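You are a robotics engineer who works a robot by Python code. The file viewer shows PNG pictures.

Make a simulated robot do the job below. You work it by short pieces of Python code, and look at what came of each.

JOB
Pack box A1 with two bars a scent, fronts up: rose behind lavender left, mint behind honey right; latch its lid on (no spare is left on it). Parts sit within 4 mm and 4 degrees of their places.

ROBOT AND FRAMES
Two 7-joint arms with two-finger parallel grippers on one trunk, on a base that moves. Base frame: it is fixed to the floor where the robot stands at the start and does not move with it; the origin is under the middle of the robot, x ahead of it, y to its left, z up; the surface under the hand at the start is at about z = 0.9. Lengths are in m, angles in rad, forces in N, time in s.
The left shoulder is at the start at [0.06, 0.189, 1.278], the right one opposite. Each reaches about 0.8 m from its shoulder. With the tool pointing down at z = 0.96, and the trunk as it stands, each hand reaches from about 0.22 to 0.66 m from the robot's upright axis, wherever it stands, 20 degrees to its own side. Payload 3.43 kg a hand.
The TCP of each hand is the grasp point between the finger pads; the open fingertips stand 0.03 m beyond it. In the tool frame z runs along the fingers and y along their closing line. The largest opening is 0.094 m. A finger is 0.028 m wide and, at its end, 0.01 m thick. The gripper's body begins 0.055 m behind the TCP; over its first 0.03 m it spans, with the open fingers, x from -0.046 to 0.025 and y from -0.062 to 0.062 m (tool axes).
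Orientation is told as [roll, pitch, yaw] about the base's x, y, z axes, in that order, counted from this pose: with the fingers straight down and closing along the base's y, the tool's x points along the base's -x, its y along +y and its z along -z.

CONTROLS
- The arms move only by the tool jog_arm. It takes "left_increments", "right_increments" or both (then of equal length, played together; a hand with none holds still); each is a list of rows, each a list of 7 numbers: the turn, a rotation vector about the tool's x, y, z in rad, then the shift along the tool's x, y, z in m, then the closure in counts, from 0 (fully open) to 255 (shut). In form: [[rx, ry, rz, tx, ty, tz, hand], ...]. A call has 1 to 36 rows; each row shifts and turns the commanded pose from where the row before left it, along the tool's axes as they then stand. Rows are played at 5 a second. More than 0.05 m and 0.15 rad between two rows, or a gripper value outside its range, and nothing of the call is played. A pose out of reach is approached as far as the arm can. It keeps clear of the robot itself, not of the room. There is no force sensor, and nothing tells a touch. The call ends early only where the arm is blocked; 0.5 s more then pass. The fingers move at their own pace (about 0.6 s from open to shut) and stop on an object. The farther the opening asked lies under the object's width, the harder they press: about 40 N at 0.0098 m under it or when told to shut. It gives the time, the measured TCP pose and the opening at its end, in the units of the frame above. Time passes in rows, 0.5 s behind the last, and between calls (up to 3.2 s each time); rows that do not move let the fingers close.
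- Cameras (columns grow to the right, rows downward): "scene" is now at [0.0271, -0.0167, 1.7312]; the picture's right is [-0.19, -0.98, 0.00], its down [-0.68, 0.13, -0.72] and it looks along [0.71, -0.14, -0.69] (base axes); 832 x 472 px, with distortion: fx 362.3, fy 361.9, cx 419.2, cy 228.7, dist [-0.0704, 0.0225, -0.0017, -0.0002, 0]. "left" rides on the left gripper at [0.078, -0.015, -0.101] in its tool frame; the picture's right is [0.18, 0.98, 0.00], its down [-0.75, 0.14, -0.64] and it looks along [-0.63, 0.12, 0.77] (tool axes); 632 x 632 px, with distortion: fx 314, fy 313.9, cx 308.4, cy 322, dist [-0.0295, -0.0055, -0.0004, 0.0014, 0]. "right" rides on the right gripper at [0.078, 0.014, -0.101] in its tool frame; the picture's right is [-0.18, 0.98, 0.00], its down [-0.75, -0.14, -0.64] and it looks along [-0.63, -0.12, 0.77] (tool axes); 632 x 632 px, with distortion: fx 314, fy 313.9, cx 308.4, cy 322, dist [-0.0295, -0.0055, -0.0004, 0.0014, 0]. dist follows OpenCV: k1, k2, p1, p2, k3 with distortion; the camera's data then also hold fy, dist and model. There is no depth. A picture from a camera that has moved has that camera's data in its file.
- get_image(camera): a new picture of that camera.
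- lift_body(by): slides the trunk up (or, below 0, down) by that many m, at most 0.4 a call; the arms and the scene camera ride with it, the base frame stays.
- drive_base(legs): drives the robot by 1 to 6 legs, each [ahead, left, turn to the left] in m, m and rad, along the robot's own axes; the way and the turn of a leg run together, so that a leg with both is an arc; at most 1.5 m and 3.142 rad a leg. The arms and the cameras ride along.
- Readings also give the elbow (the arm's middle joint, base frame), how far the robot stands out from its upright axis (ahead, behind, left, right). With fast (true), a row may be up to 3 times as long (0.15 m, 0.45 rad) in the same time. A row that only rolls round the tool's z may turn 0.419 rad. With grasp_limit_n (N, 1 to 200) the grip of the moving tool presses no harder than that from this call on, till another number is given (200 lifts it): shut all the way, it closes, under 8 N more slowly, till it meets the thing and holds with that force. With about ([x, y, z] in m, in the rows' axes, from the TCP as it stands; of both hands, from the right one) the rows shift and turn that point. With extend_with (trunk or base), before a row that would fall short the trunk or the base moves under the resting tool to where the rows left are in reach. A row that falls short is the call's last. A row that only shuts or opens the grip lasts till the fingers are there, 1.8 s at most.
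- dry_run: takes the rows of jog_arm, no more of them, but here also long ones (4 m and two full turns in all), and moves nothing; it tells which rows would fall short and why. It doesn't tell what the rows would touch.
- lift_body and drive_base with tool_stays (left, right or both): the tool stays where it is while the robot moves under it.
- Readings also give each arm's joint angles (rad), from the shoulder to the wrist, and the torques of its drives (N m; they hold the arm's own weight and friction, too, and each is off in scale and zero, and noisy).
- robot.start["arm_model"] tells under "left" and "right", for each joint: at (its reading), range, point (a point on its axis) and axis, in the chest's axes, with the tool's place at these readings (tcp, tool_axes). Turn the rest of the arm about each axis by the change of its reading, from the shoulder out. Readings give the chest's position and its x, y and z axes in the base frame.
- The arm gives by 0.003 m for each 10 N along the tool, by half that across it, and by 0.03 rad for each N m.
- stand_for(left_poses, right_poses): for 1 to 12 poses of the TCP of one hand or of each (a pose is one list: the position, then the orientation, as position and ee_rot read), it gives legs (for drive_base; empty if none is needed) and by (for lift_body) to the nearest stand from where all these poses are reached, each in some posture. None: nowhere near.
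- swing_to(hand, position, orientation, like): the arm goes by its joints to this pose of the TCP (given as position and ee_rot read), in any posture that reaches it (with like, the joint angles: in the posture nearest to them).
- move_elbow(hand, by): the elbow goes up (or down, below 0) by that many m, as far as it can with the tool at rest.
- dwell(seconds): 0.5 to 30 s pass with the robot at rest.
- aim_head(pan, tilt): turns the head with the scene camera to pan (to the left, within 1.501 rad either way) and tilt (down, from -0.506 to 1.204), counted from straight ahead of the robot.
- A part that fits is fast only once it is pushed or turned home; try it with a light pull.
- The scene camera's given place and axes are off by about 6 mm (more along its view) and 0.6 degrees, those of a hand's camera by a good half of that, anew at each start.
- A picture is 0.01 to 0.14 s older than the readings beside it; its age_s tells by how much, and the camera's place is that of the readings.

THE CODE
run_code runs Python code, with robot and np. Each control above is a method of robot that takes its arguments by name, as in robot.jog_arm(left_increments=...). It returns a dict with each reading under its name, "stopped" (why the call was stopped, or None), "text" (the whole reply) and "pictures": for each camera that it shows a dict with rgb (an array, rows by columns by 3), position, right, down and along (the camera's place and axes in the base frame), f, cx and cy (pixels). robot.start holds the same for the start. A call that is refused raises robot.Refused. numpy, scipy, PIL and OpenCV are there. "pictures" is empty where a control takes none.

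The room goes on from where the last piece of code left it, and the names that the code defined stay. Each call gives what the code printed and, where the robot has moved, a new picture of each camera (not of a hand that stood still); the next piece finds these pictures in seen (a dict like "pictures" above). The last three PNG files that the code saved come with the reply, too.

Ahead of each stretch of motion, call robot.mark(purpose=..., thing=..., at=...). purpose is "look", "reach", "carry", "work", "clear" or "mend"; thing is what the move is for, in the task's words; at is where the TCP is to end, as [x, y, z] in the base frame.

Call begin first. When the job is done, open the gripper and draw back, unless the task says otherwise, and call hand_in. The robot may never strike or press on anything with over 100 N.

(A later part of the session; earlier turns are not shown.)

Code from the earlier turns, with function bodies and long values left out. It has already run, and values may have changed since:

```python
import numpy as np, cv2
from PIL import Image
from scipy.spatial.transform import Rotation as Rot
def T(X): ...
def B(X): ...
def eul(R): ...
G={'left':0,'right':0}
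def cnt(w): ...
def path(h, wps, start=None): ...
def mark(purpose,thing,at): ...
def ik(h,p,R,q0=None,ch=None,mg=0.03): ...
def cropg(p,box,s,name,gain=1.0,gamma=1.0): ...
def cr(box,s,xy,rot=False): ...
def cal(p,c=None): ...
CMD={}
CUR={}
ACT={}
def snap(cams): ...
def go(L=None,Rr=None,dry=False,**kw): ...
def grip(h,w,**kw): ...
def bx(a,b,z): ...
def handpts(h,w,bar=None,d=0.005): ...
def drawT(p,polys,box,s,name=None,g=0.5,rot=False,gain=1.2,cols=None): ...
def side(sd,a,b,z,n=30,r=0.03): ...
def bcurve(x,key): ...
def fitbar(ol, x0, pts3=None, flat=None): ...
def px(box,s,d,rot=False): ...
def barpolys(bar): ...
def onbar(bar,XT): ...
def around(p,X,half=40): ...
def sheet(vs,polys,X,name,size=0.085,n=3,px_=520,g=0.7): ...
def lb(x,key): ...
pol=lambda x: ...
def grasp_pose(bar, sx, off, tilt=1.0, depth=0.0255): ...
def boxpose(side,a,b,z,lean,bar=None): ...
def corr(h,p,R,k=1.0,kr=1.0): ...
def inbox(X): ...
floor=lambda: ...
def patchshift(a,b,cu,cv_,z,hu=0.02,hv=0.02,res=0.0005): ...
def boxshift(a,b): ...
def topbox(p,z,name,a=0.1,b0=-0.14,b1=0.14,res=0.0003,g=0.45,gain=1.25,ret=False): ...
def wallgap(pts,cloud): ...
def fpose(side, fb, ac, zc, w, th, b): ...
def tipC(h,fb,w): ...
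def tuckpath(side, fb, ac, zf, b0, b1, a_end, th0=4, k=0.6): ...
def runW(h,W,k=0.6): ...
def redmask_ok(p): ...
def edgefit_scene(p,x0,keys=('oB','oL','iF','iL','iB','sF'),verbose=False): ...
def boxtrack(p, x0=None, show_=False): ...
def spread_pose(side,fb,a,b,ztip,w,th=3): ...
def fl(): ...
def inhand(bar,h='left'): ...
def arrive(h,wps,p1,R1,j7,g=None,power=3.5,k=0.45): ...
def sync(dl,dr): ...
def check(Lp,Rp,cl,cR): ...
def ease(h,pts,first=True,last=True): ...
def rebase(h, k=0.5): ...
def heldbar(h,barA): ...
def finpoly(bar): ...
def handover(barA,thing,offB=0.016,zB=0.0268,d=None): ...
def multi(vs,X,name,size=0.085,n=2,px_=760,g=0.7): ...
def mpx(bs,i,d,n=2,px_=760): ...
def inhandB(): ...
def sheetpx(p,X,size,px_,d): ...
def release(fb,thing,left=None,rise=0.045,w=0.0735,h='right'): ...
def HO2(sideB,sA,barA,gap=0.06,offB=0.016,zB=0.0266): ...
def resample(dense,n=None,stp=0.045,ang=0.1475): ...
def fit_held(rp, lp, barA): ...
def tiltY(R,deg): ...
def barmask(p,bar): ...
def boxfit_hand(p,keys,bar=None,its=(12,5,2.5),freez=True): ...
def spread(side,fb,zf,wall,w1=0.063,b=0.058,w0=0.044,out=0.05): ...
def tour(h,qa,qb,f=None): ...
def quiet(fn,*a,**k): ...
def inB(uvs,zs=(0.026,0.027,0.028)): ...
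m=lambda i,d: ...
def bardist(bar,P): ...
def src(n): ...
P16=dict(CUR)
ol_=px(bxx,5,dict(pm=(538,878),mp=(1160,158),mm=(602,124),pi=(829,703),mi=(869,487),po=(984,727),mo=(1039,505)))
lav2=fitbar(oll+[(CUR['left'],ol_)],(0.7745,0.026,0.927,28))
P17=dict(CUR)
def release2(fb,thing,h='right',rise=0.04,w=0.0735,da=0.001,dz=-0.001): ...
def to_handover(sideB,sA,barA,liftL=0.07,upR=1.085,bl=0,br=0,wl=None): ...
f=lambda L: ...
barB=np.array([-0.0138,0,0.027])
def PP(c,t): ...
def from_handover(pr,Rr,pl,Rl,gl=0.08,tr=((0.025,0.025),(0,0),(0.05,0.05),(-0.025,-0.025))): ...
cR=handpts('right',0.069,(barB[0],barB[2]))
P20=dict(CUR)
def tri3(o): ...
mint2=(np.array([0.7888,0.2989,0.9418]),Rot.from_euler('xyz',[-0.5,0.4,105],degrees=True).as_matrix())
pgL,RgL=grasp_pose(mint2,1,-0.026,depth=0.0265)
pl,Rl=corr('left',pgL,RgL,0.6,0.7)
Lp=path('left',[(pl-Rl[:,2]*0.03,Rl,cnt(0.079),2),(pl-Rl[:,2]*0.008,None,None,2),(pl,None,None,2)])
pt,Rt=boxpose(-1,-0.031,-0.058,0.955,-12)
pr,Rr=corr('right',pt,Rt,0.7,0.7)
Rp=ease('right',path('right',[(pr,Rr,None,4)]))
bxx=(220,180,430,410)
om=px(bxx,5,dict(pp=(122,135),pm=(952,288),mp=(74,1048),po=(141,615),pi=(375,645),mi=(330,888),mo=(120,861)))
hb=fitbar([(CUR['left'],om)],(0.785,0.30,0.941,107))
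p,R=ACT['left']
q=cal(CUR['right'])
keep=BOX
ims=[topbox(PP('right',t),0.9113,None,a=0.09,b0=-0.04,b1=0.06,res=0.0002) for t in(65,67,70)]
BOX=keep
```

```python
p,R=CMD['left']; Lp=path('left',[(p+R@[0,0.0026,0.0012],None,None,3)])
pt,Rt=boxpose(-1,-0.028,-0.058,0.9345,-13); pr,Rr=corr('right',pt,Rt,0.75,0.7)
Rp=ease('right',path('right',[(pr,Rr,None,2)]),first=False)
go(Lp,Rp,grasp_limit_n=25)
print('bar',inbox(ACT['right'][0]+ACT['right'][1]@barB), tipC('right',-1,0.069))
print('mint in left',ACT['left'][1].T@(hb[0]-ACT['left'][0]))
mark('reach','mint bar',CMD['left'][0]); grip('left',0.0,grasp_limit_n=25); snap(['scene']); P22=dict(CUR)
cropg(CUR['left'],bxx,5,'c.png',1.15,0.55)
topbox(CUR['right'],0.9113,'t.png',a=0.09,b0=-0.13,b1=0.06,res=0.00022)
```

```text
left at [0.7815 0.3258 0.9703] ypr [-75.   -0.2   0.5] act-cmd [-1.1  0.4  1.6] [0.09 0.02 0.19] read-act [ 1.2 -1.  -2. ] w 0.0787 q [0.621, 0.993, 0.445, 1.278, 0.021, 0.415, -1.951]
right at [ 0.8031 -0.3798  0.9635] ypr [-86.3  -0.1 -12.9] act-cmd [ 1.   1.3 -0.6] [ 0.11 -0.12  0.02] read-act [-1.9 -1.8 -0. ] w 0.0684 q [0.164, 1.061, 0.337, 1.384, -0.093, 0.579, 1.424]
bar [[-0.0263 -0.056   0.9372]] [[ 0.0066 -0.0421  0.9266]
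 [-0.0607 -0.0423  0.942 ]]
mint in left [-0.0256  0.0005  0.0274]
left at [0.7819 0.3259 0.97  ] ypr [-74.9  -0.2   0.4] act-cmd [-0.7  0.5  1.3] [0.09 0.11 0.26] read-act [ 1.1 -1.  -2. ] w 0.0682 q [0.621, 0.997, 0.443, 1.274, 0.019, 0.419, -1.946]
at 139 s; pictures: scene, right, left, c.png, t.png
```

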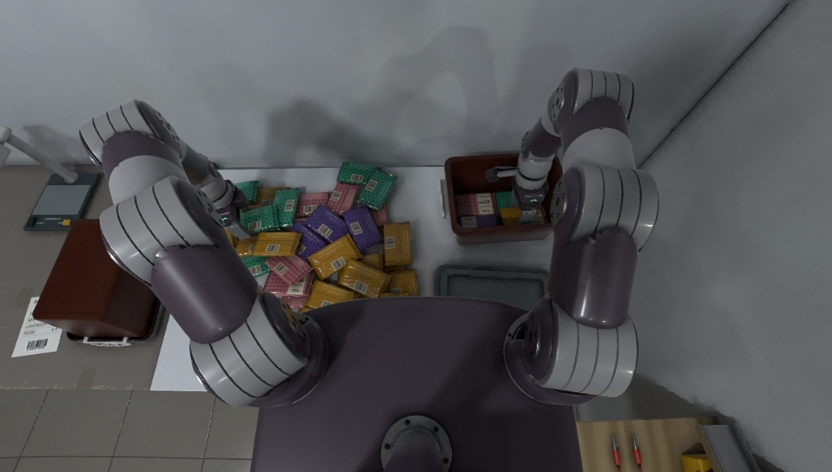

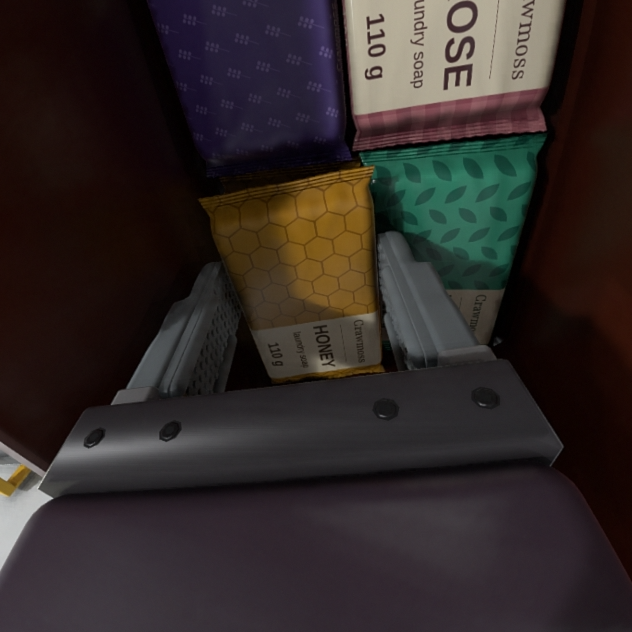

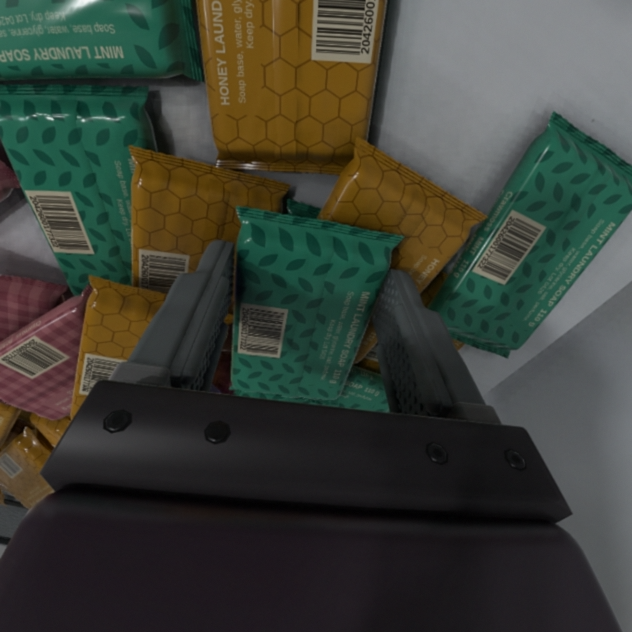

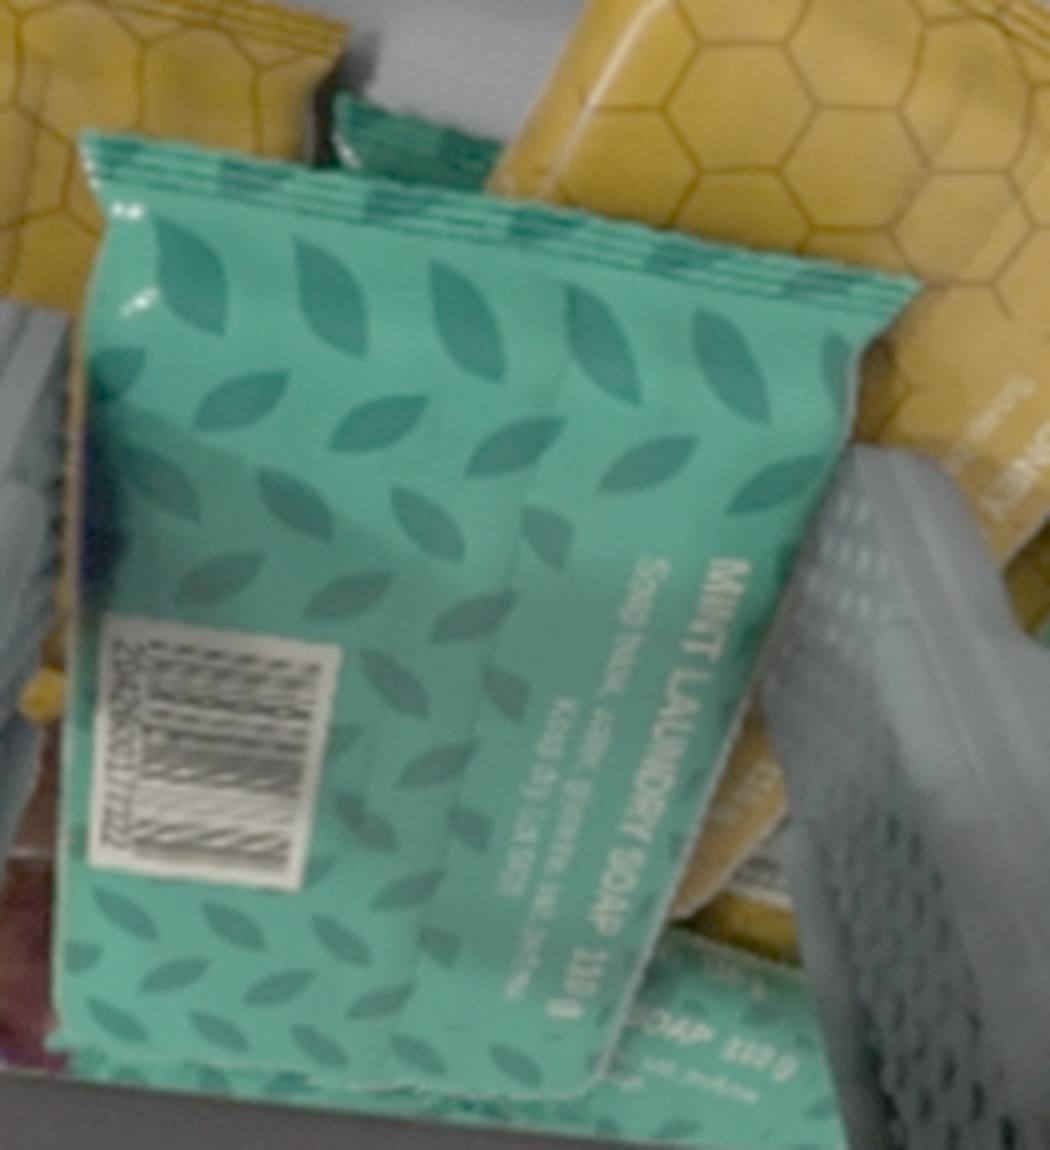

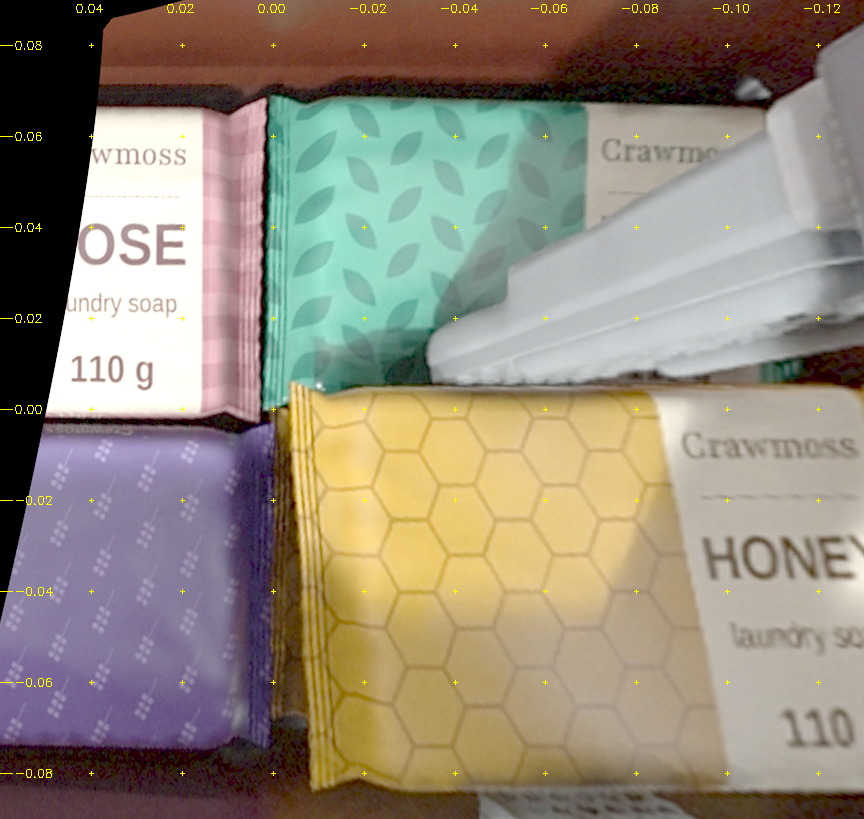

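```python
def set_and_tuck(h,fb,side,thing,bar,b_t,z_t=0.9352,a_in=0.0075,w=0.06,ztip=0.9258,rise=0.04):
    p,R=CMD[h]; pa,Ra=ACT[h]; l=inbox(pa+Ra@bar)[0]; D=lambda a,b,z:bx(a,b,z)-bx(0,0,0)
    d0=D(0,b_t-l[1],z_t-l[2]); t=tipC(h,fb,w)[0]     # inner tip at the closed-up opening
    d1=D(0,b_t-side*0.003-t[1],z_t-l[2]); d2=D(0,b_t-side*0.003-t[1],ztip-t[2]); d3=D(fb*a_in-t[0],b_t-side*0.003-t[1],ztip-t[2])
    up=D(-fb*0.012,-side*0.004,rise); o=cnt(0.0735); c=cnt(w)
    Pp=[(p+d0*0.6,R,255.0),(p+d0,R,255.0)]+[(p+d0,R,o)]*3+[(p+d1,R,o),(p+d2,R,c),(p+d2,R,c),(p+(d2+d3)/2,R,c),(p+d3,R,c),(p+d3,R,c)]+[(p+d3+up*f+D(-fb*0.002,0,0),R,c) for f in(0.15,0.6,1.0)]
    print(np.round([d0,d1,d2,d3],4))
    mark('carry',thing,p+d3)
    go(*((None,Pp) if h=='right' else (Pp,None)),grasp_limit_n=8); snap(['scene'])
set_and_tuck('right',-1,-1,'honey bar',barB,-0.0585); P23=dict(CUR)
topbox(CUR['right'],0.9269,'t.png',a=0.09,b0=-0.13,b1=0.06,res=0.00022)
drawT(CUR['right'],fl(),(0,0,632,500),2,'c.png',g=0.45)
```

```text
[[ 0.0002 -0.0025 -0.002 ]
 [ 0.0008 -0.0133 -0.002 ]
 [ 0.0008 -0.0133 -0.0018]
 [-0.0089 -0.0139 -0.0018]]
right at [ 0.8068 -0.3915  1.0028] ypr [-86.3  -0.3 -12.9] act-cmd [-0.2 -1.4  0.5] [-0.06 -0.05  0.01] read-act [-0.1  0.3  1.1] w 0.0652 q [0.185, 0.965, 0.321, 1.429, -0.099, 0.644, 1.407]
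at 144 s; pictures: scene, right, t.png, c.png
```

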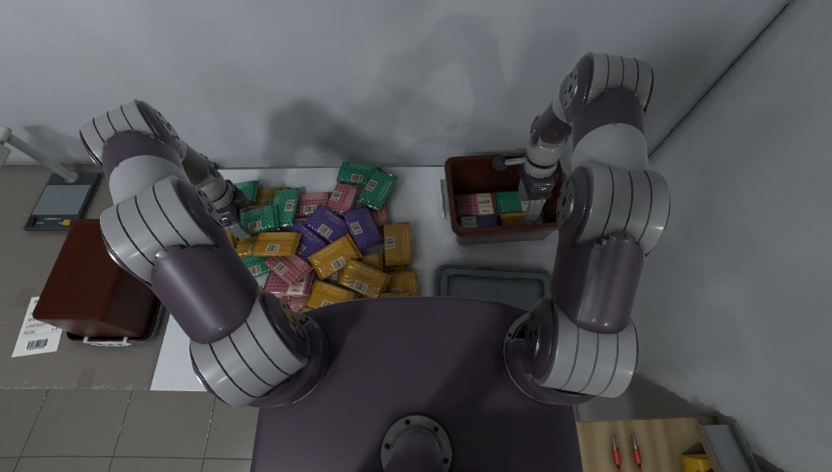

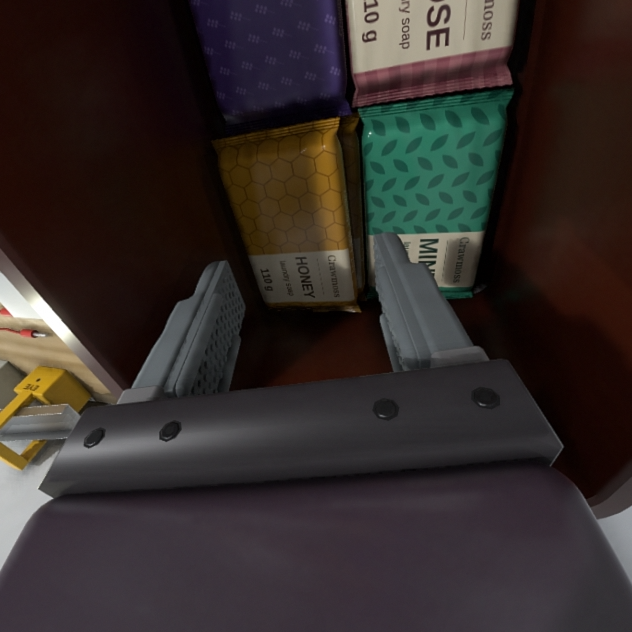

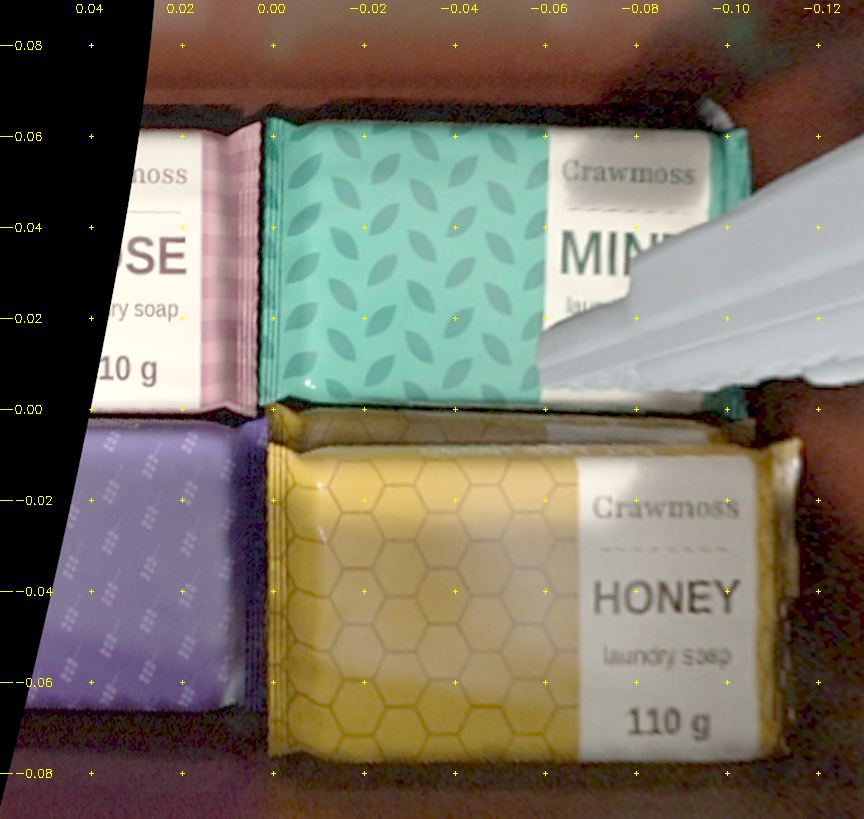

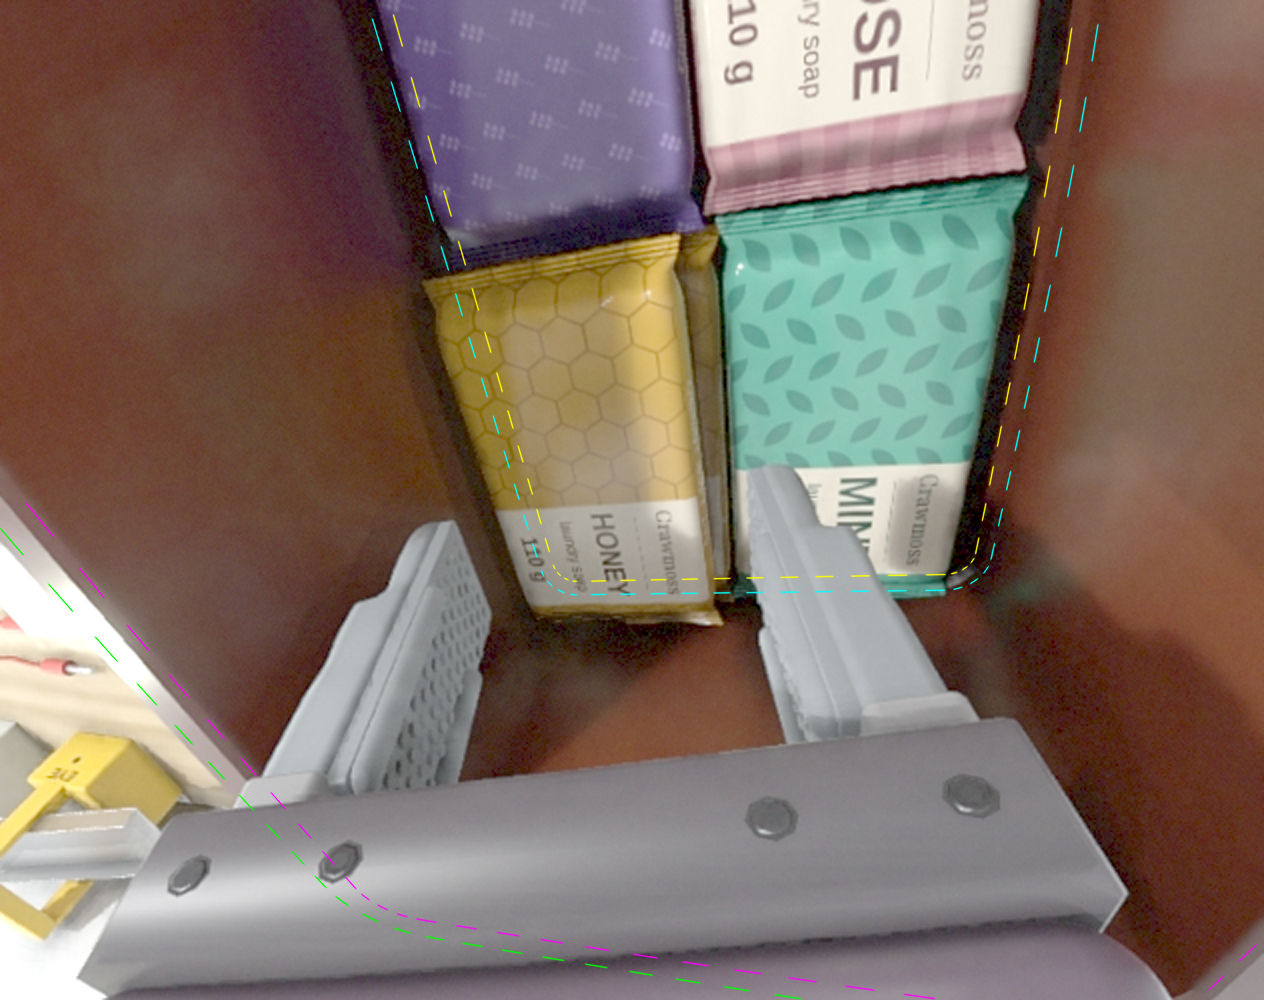

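```python
om=px(bxx,5,dict(pp=(78,130),pm=(921,285),mp=(46,1048),po=(105,615),pi=(342,646),mi=(302,891),mo=(88,863)))
hb=fitbar([(CUR['left'],om)],(0.785,0.30,0.941,107)); barA=inhand(hb); print(barA[0],Rot.from_matrix(barA[1]).as_rotvec())
rebase('left');rebase('right'); G['right']=cnt(0.0652)
cl=handpts('left',0.069,(barA[0][0],barA[0][2])); cR=handpts('right',0.086)
for bl,br in((0,0),(0.025,0),(0,0.025),(-0.025,0),(0,-0.025)):
    Lp,Rp=to_handover(-1,1,barA,bl=bl,br=br)
    if check(Lp,Rp,cl,cR): break
```

```text
bar [0.7887 0.3006 0.9435] yaw a 105.2 slope a,b [-1.  -0.4] res 1.1 0.46
[-0.0261  0.      0.0266] [ 0.    -0.013  0.   ]
left qa [ 0.6217  0.8161  0.4237  1.3865  0.0151  0.5081 -1.9457] q1 [ 0.14    0.6752  0.6483  1.7902 -1.6984 -1.5737 -1.5442] 0.0 0.0
right qa [ 0.178   0.794   0.2688  1.5081 -0.0799  0.7907  1.3908] q1 [ 0.3767  0.6458  0.6837  1.8547 -1.9469 -1.5558  1.5303] 0.0 0.0
gaps [0.541 0.541 0.531 0.502 0.478 0.47  0.457 0.444 0.432 0.42  0.405 0.388 0.364 0.324 0.286 0.251 0.195 0.146 0.105 0.073 0.052 0.041 0.036 0.038
 0.045 0.049]
L min z [0.948 0.977 1.013 1.035 1.058 1.073 1.083 1.092 1.1   1.112 1.121 1.128 1.133 1.137 1.139 1.141 1.143 1.144 1.145 1.145 1.145 1.145 1.145 1.145
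 1.145 1.145] max u 0.903 v -0.142 0.428
R min z [0.976 1.005 1.048 1.075 1.096 1.103 1.107 1.109 1.112 1.116 1.122 1.125 1.128 1.13  1.132 1.134 1.135 1.136 1.137 1.137 1.137 1.137 1.137 1.137
 1.137 1.137] max u 0.901 v -0.464 -0.17
wall [  14.2   19.9 9000.  9000.  9000.  9000.  9000.  9000.  9000.  9000.  9000.  9000.  9000.  9000.  9000.  9000.  9000.  9000.  9000.  9000.  9000.
 9000.  9000.  9000.  9000.  9000. ]
26 every row is in reach
at 144 s; pictures: scene
```

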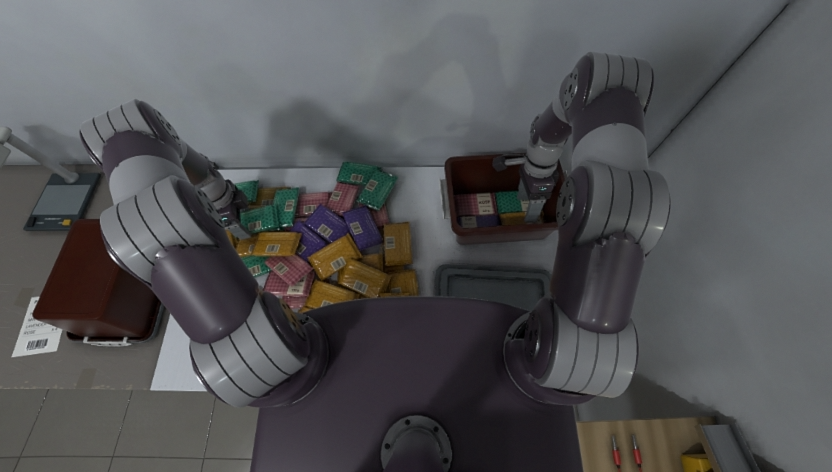

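```python
mark('carry','mint bar',Lp[-1][0]); go(Lp,Rp,grasp_limit_n=25); snap(['scene']); P24=dict(CUR)
hb=heldbar('left',barA)
a=drawT(CUR['right'],finpoly(hb),(150,100,482,432),2.4); b=drawT(CUR['left'],finpoly(hb),(150,100,482,432),2.4)
Image.fromarray(np.hstack([b,a])).save('lr.png')
```

```text
left at [ 0.726  -0.0939  1.1962] ypr [-179.2    0.2   90.2] act-cmd [ 0.2 -0.9  1.2] [-0.23 -0.23  0.03] read-act [-0.8  0.6 -0. ] w 0.0682 q [0.136, 0.494, 0.977, 1.552, -1.693, -1.59, -1.459]
right at [ 0.6841 -0.2083  1.1961] ypr [-0.2  0.3 90.1] act-cmd [ 0.1 -1.7  1.1] [ 0.13  0.26 -0.17] read-act [-1.   0.6 -1.1] w 0.0851 q [0.384, 0.579, 0.812, 1.765, -1.951, -1.566, 1.559]
at 150 s; pictures: scene, right, left, lr.png
```

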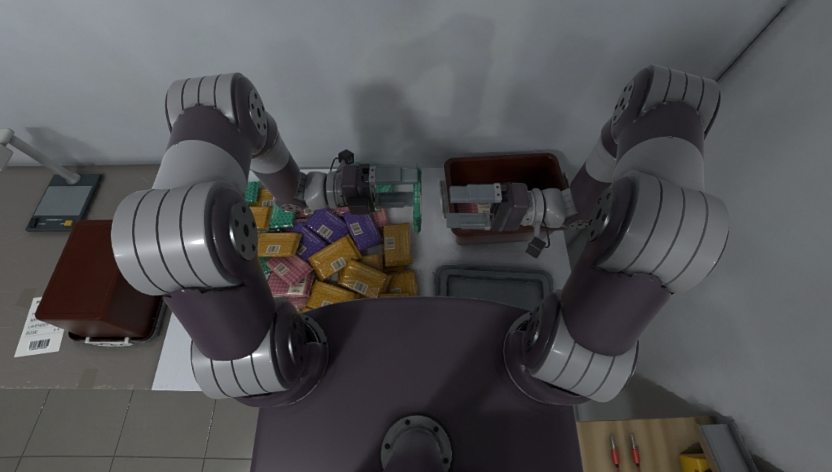

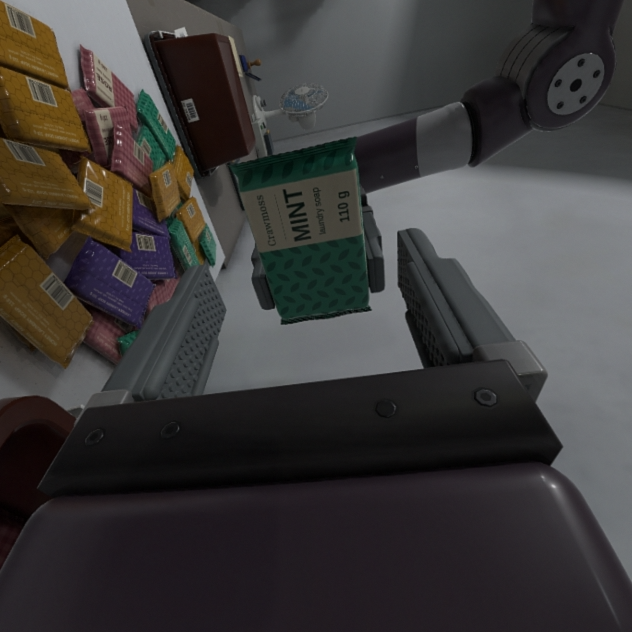

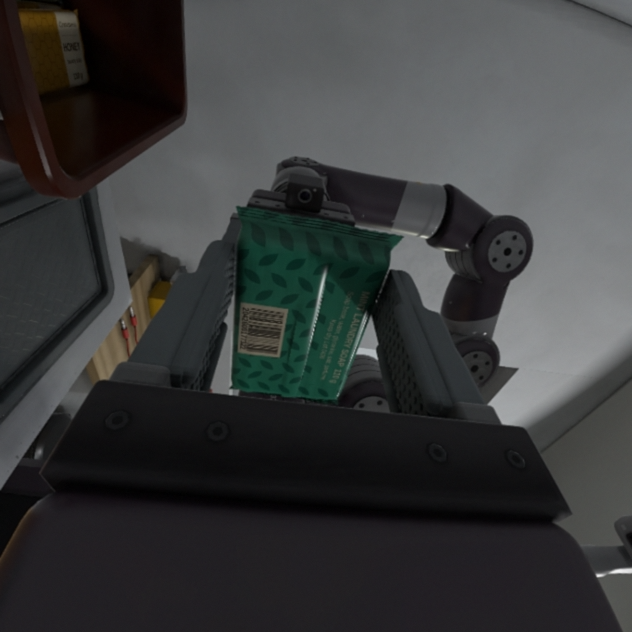

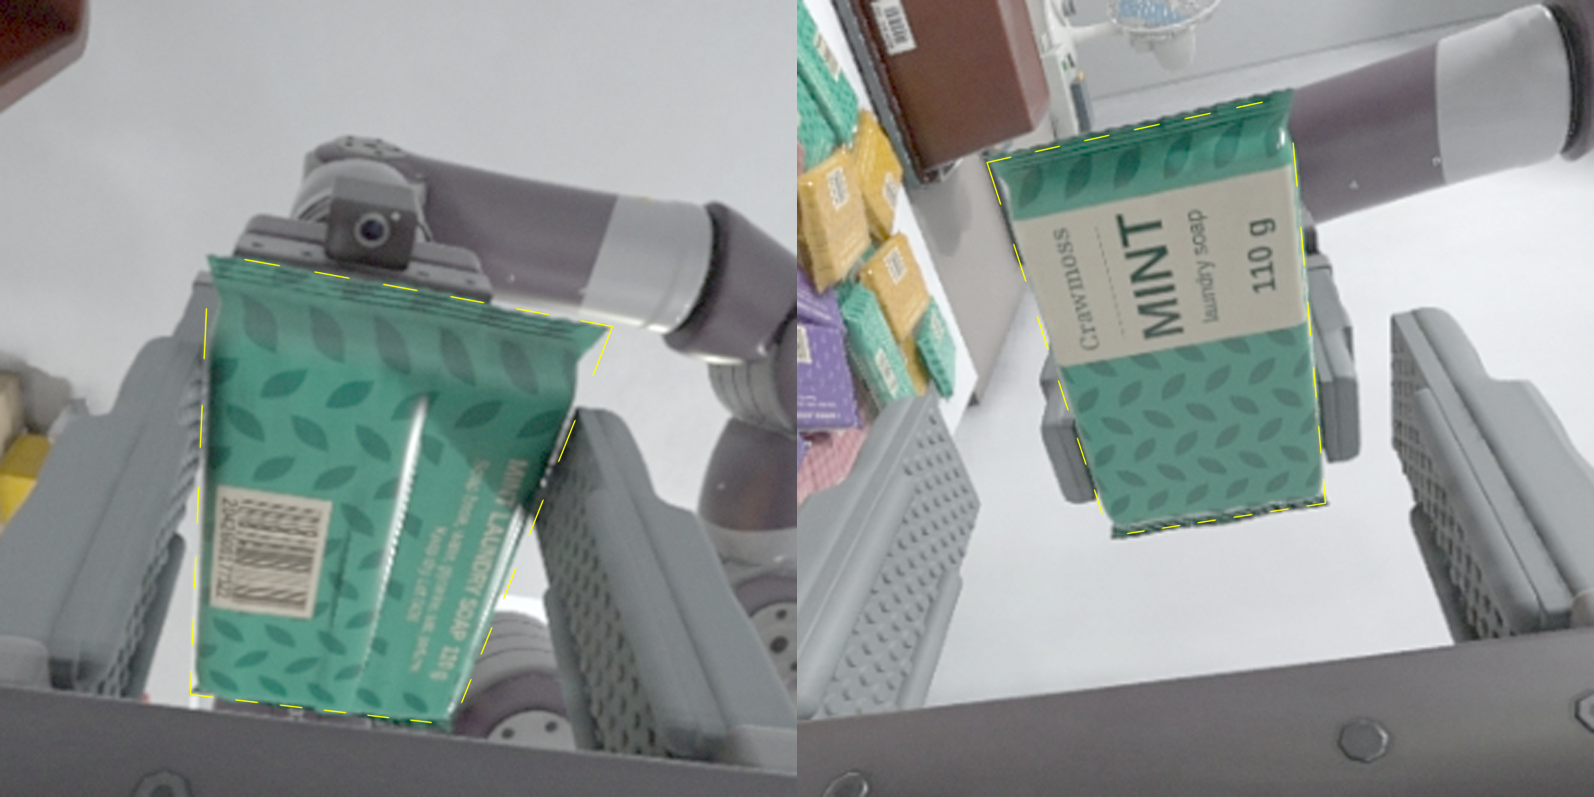

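```python
barA2=fit_held(f([(190,160),(497,88),(532,506),(315,538)]),f([(205,255),(609,326),(448,726),(192,692)]),barA); print(barA2[0])
barB=handover(barA2,'mint bar',zB=0.0262); print(barB); snap(['scene'])
cropg(CUR['right'],(180,140,420,400),4,'c.png',1.15,0.55)
X=lav2[0]; vs=[P16['left'],P17['left'],P24['right'],P24['scene'],P20['scene'],CUR['right']]
sheet(vs,barpolys(lav2),X,'m.png',size=0.1,n=3,px_=600)
```

```text
shift [-1.3 -2.2  0.9] [-0.5  0.1 -0.2] left off [ 0.6  1.3 -1.4] rms 0.81 in right [-0.0146  0.0009  0.0852]
in left [-0.0268 -0.0005  0.0276]
[-0.0274  0.0009  0.0288]
gap [0.015]
right at [ 0.681  -0.1483  1.1941] ypr [-0.1 -0.2 90.1] act-cmd [-1.8 -0.2 -2.3] [ 0.4   0.22 -0.12] read-act [0.5 0.7 0.3] w 0.0851 q [0.171, 0.559, 0.841, 1.813, -1.74, -1.56, 1.496]
bar in right [-0.0179  0.003   0.0252]
right at [ 0.6809 -0.1486  1.1947] ypr [-0.1 -0.5 89.9] act-cmd [-1.9 -0.5 -1.7] [ 0.18 -0.13 -0.07] read-act [-0.1 -0.3  1.2] w 0.0683 q [0.173, 0.553, 0.841, 1.817, -1.742, -1.557, 1.492]
left at [ 0.7243 -0.093   1.1946] ypr [-179.1   -0.    90. ] act-cmd [-1.5  0.1 -0.4] [0.05 0.03 0.11] read-act [ 0.4 -0.2  1.6] w 0.0845 q [0.138, 0.49, 0.977, 1.557, -1.691, -1.585, -1.454]
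[-0.0181  0.      0.0255]
at 154 s; pictures: scene, right, left, c.png, m.png
```

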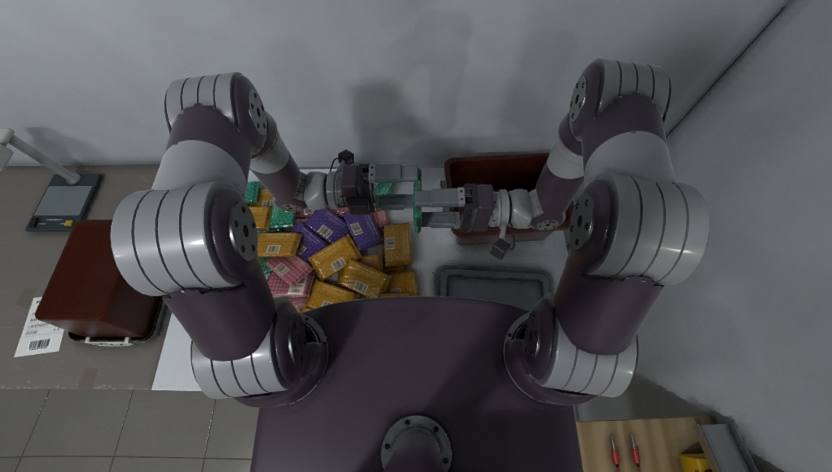

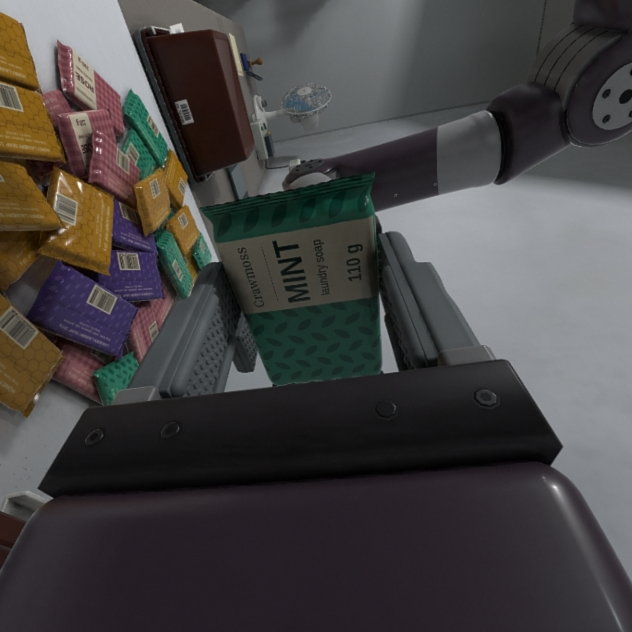

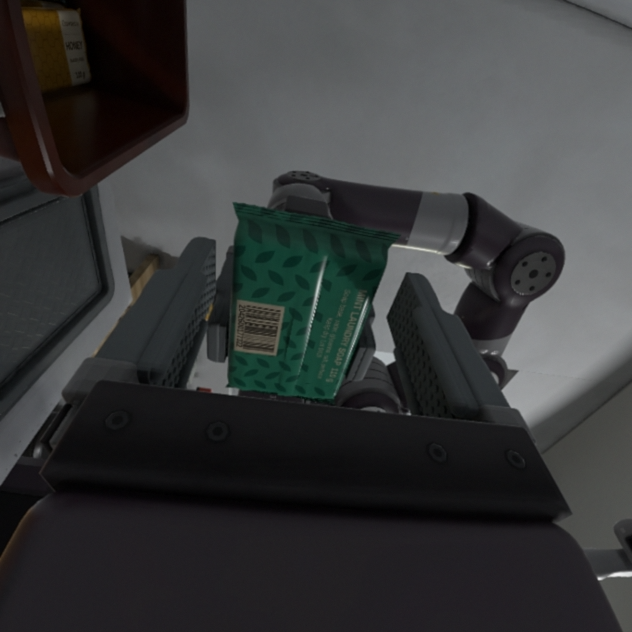

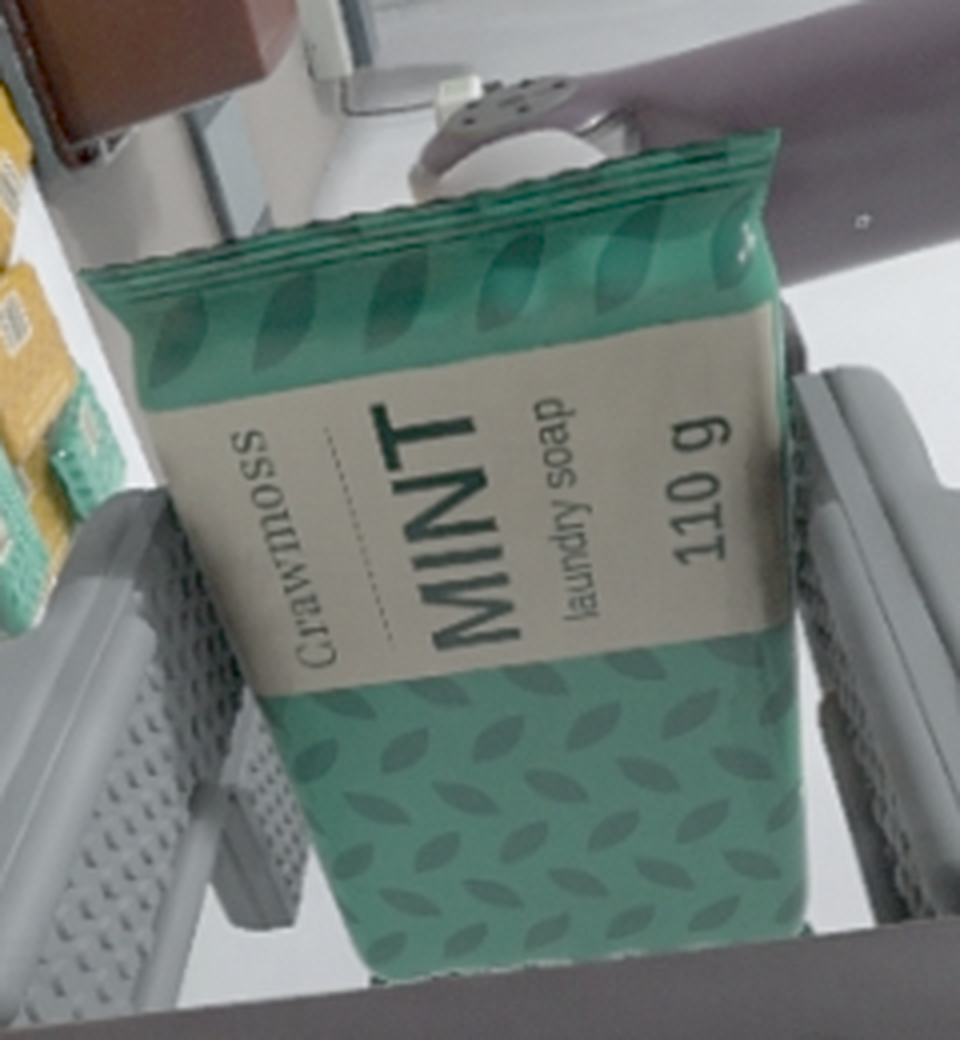

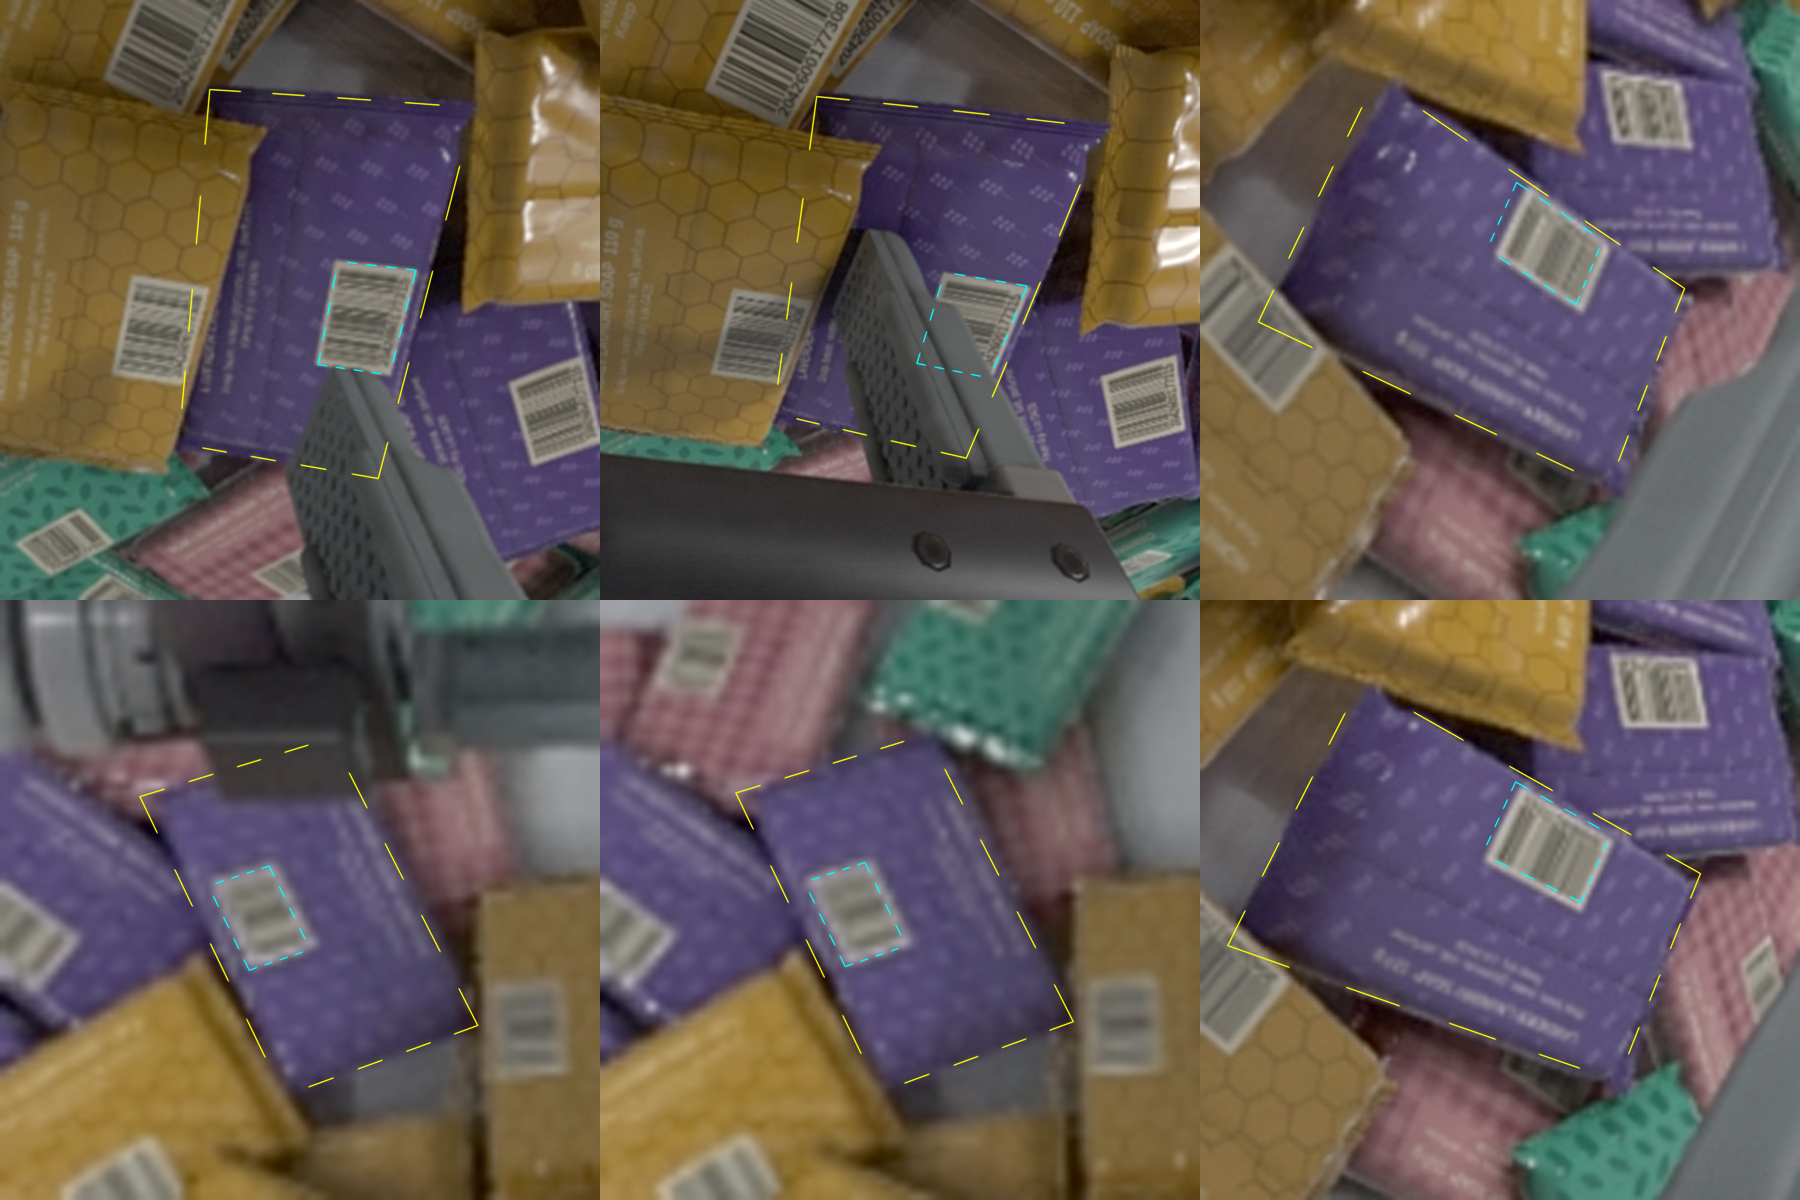

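```python
bxr=(180,140,420,400); inB([cr(bxr,4,(77,270)),cr(bxr,4,(782,127))])
sp=lambda i,d:sheetpx(vs[i],X,0.1,600,{k:(v[0]-600*(i%3),v[1]-600*(i//3)) for k,v in d.items()})
ol2=[(P16['left'],ol_),(vs[1],sp(1,dict(mm=(815,95),mp=(1110,126),mi=(943,273),mo=(1029,286)))),
     (vs[2],sp(2,dict(mo=(1528,188),po=(1610,246),pi=(1583,312),mi=(1494,256),pp=(1692,292),pm=(1624,498),mp=(1394,84)))),
     (vs[5],sp(5,dict(mo=(1521,786),po=(1611,842),pi=(1583,910),mi=(1486,858),pp=(1700,877),pm=(1628,1092),mp=(1374,685)))),
     (vs[4],sp(4,dict(po=(810,878),pi=(871,860),mi=(913,943),mo=(848,968))))]
lav2=fitbar(ol2,(0.7745,0.026,0.927,28))
for off,sx in((-0.023,1),(-0.023,-1)):
    pgL,RgL=grasp_pose(lav2,sx,off,depth=0.0265); print(sx,pgL,eul(RgL),ik('left',pgL,RgL,[0,0.9,0.3,1.3,0,0.6,0.5]))
pgL,RgL=grasp_pose(lav2,-1,0.023,depth=0.0265); print(pgL,eul(RgL),ik('left',pgL,RgL,[0,0.9,0.3,1.3,0,0.6,0.5]))
def tipsT(pg,Rg,w=0.08):
    t_=[np.array([[x,s*y,0.03] for x,y in((-.014,w/2),(.014,w/2),(.014,w/2+.01),(-.014,w/2+.01),(-.014,w/2))]) for s in(1,-1)]
    return [np.vstack([np.linspace(t[i],t[i+1],4) for i in range(4)])@Rg.T+pg for t in t_]
tp=tipsT(pgL,RgL); print([np.round([t[:,2].min(),t[:,2].max()],4) for t in tp])
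sheet(vs,barpolys(lav2)+tp,X,'m.png',size=0.1,n=3,px_=600)
```

```text
0.026 [ 0.0407 -0.035   0.0412  0.035 ] 0.07 centre x -0.0163
0.027 [ 0.0404 -0.0354  0.0409  0.0352] 0.0706 centre x -0.0165
0.028 [ 0.0401 -0.0358  0.0406  0.0353] 0.0711 centre x -0.0168
bar [0.7725 0.0208 0.9324] yaw a 27.0 slope a,b [ 5.7 15.8] res 1.5 0.73
1 [0.7939 0.0235 0.9601] [-153.0221    5.7424  -15.8688] (array([-0.2713,  1.1121,  0.2261,  1.593 ,  2.431 , -0.4215,  1.437 ]), np.float64(4.378072889924643e-05), np.float64(0.030014558074506766))
-1 [0.7531 0.0028 0.9555] [26.9779 -5.7424 15.8688] (array([-0.3561,  0.7776,  0.8693,  1.263 , -0.6285,  0.4503,  1.4382]), np.float64(3.165506834983709e-05), np.float64(0.027249684583937207))
[0.7939 0.0235 0.9601] [26.9779 -5.7424 15.8688] (array([-0.2708,  0.8877,  0.6952,  1.2555, -0.5947,  0.4959,  1.3078]), np.float64(2.431925948687651e-05), np.float64(0.021779462768440852))
[array([0.9409, 0.9464]), array([0.9164, 0.9219])]
at 154 s; pictures: m.png
```

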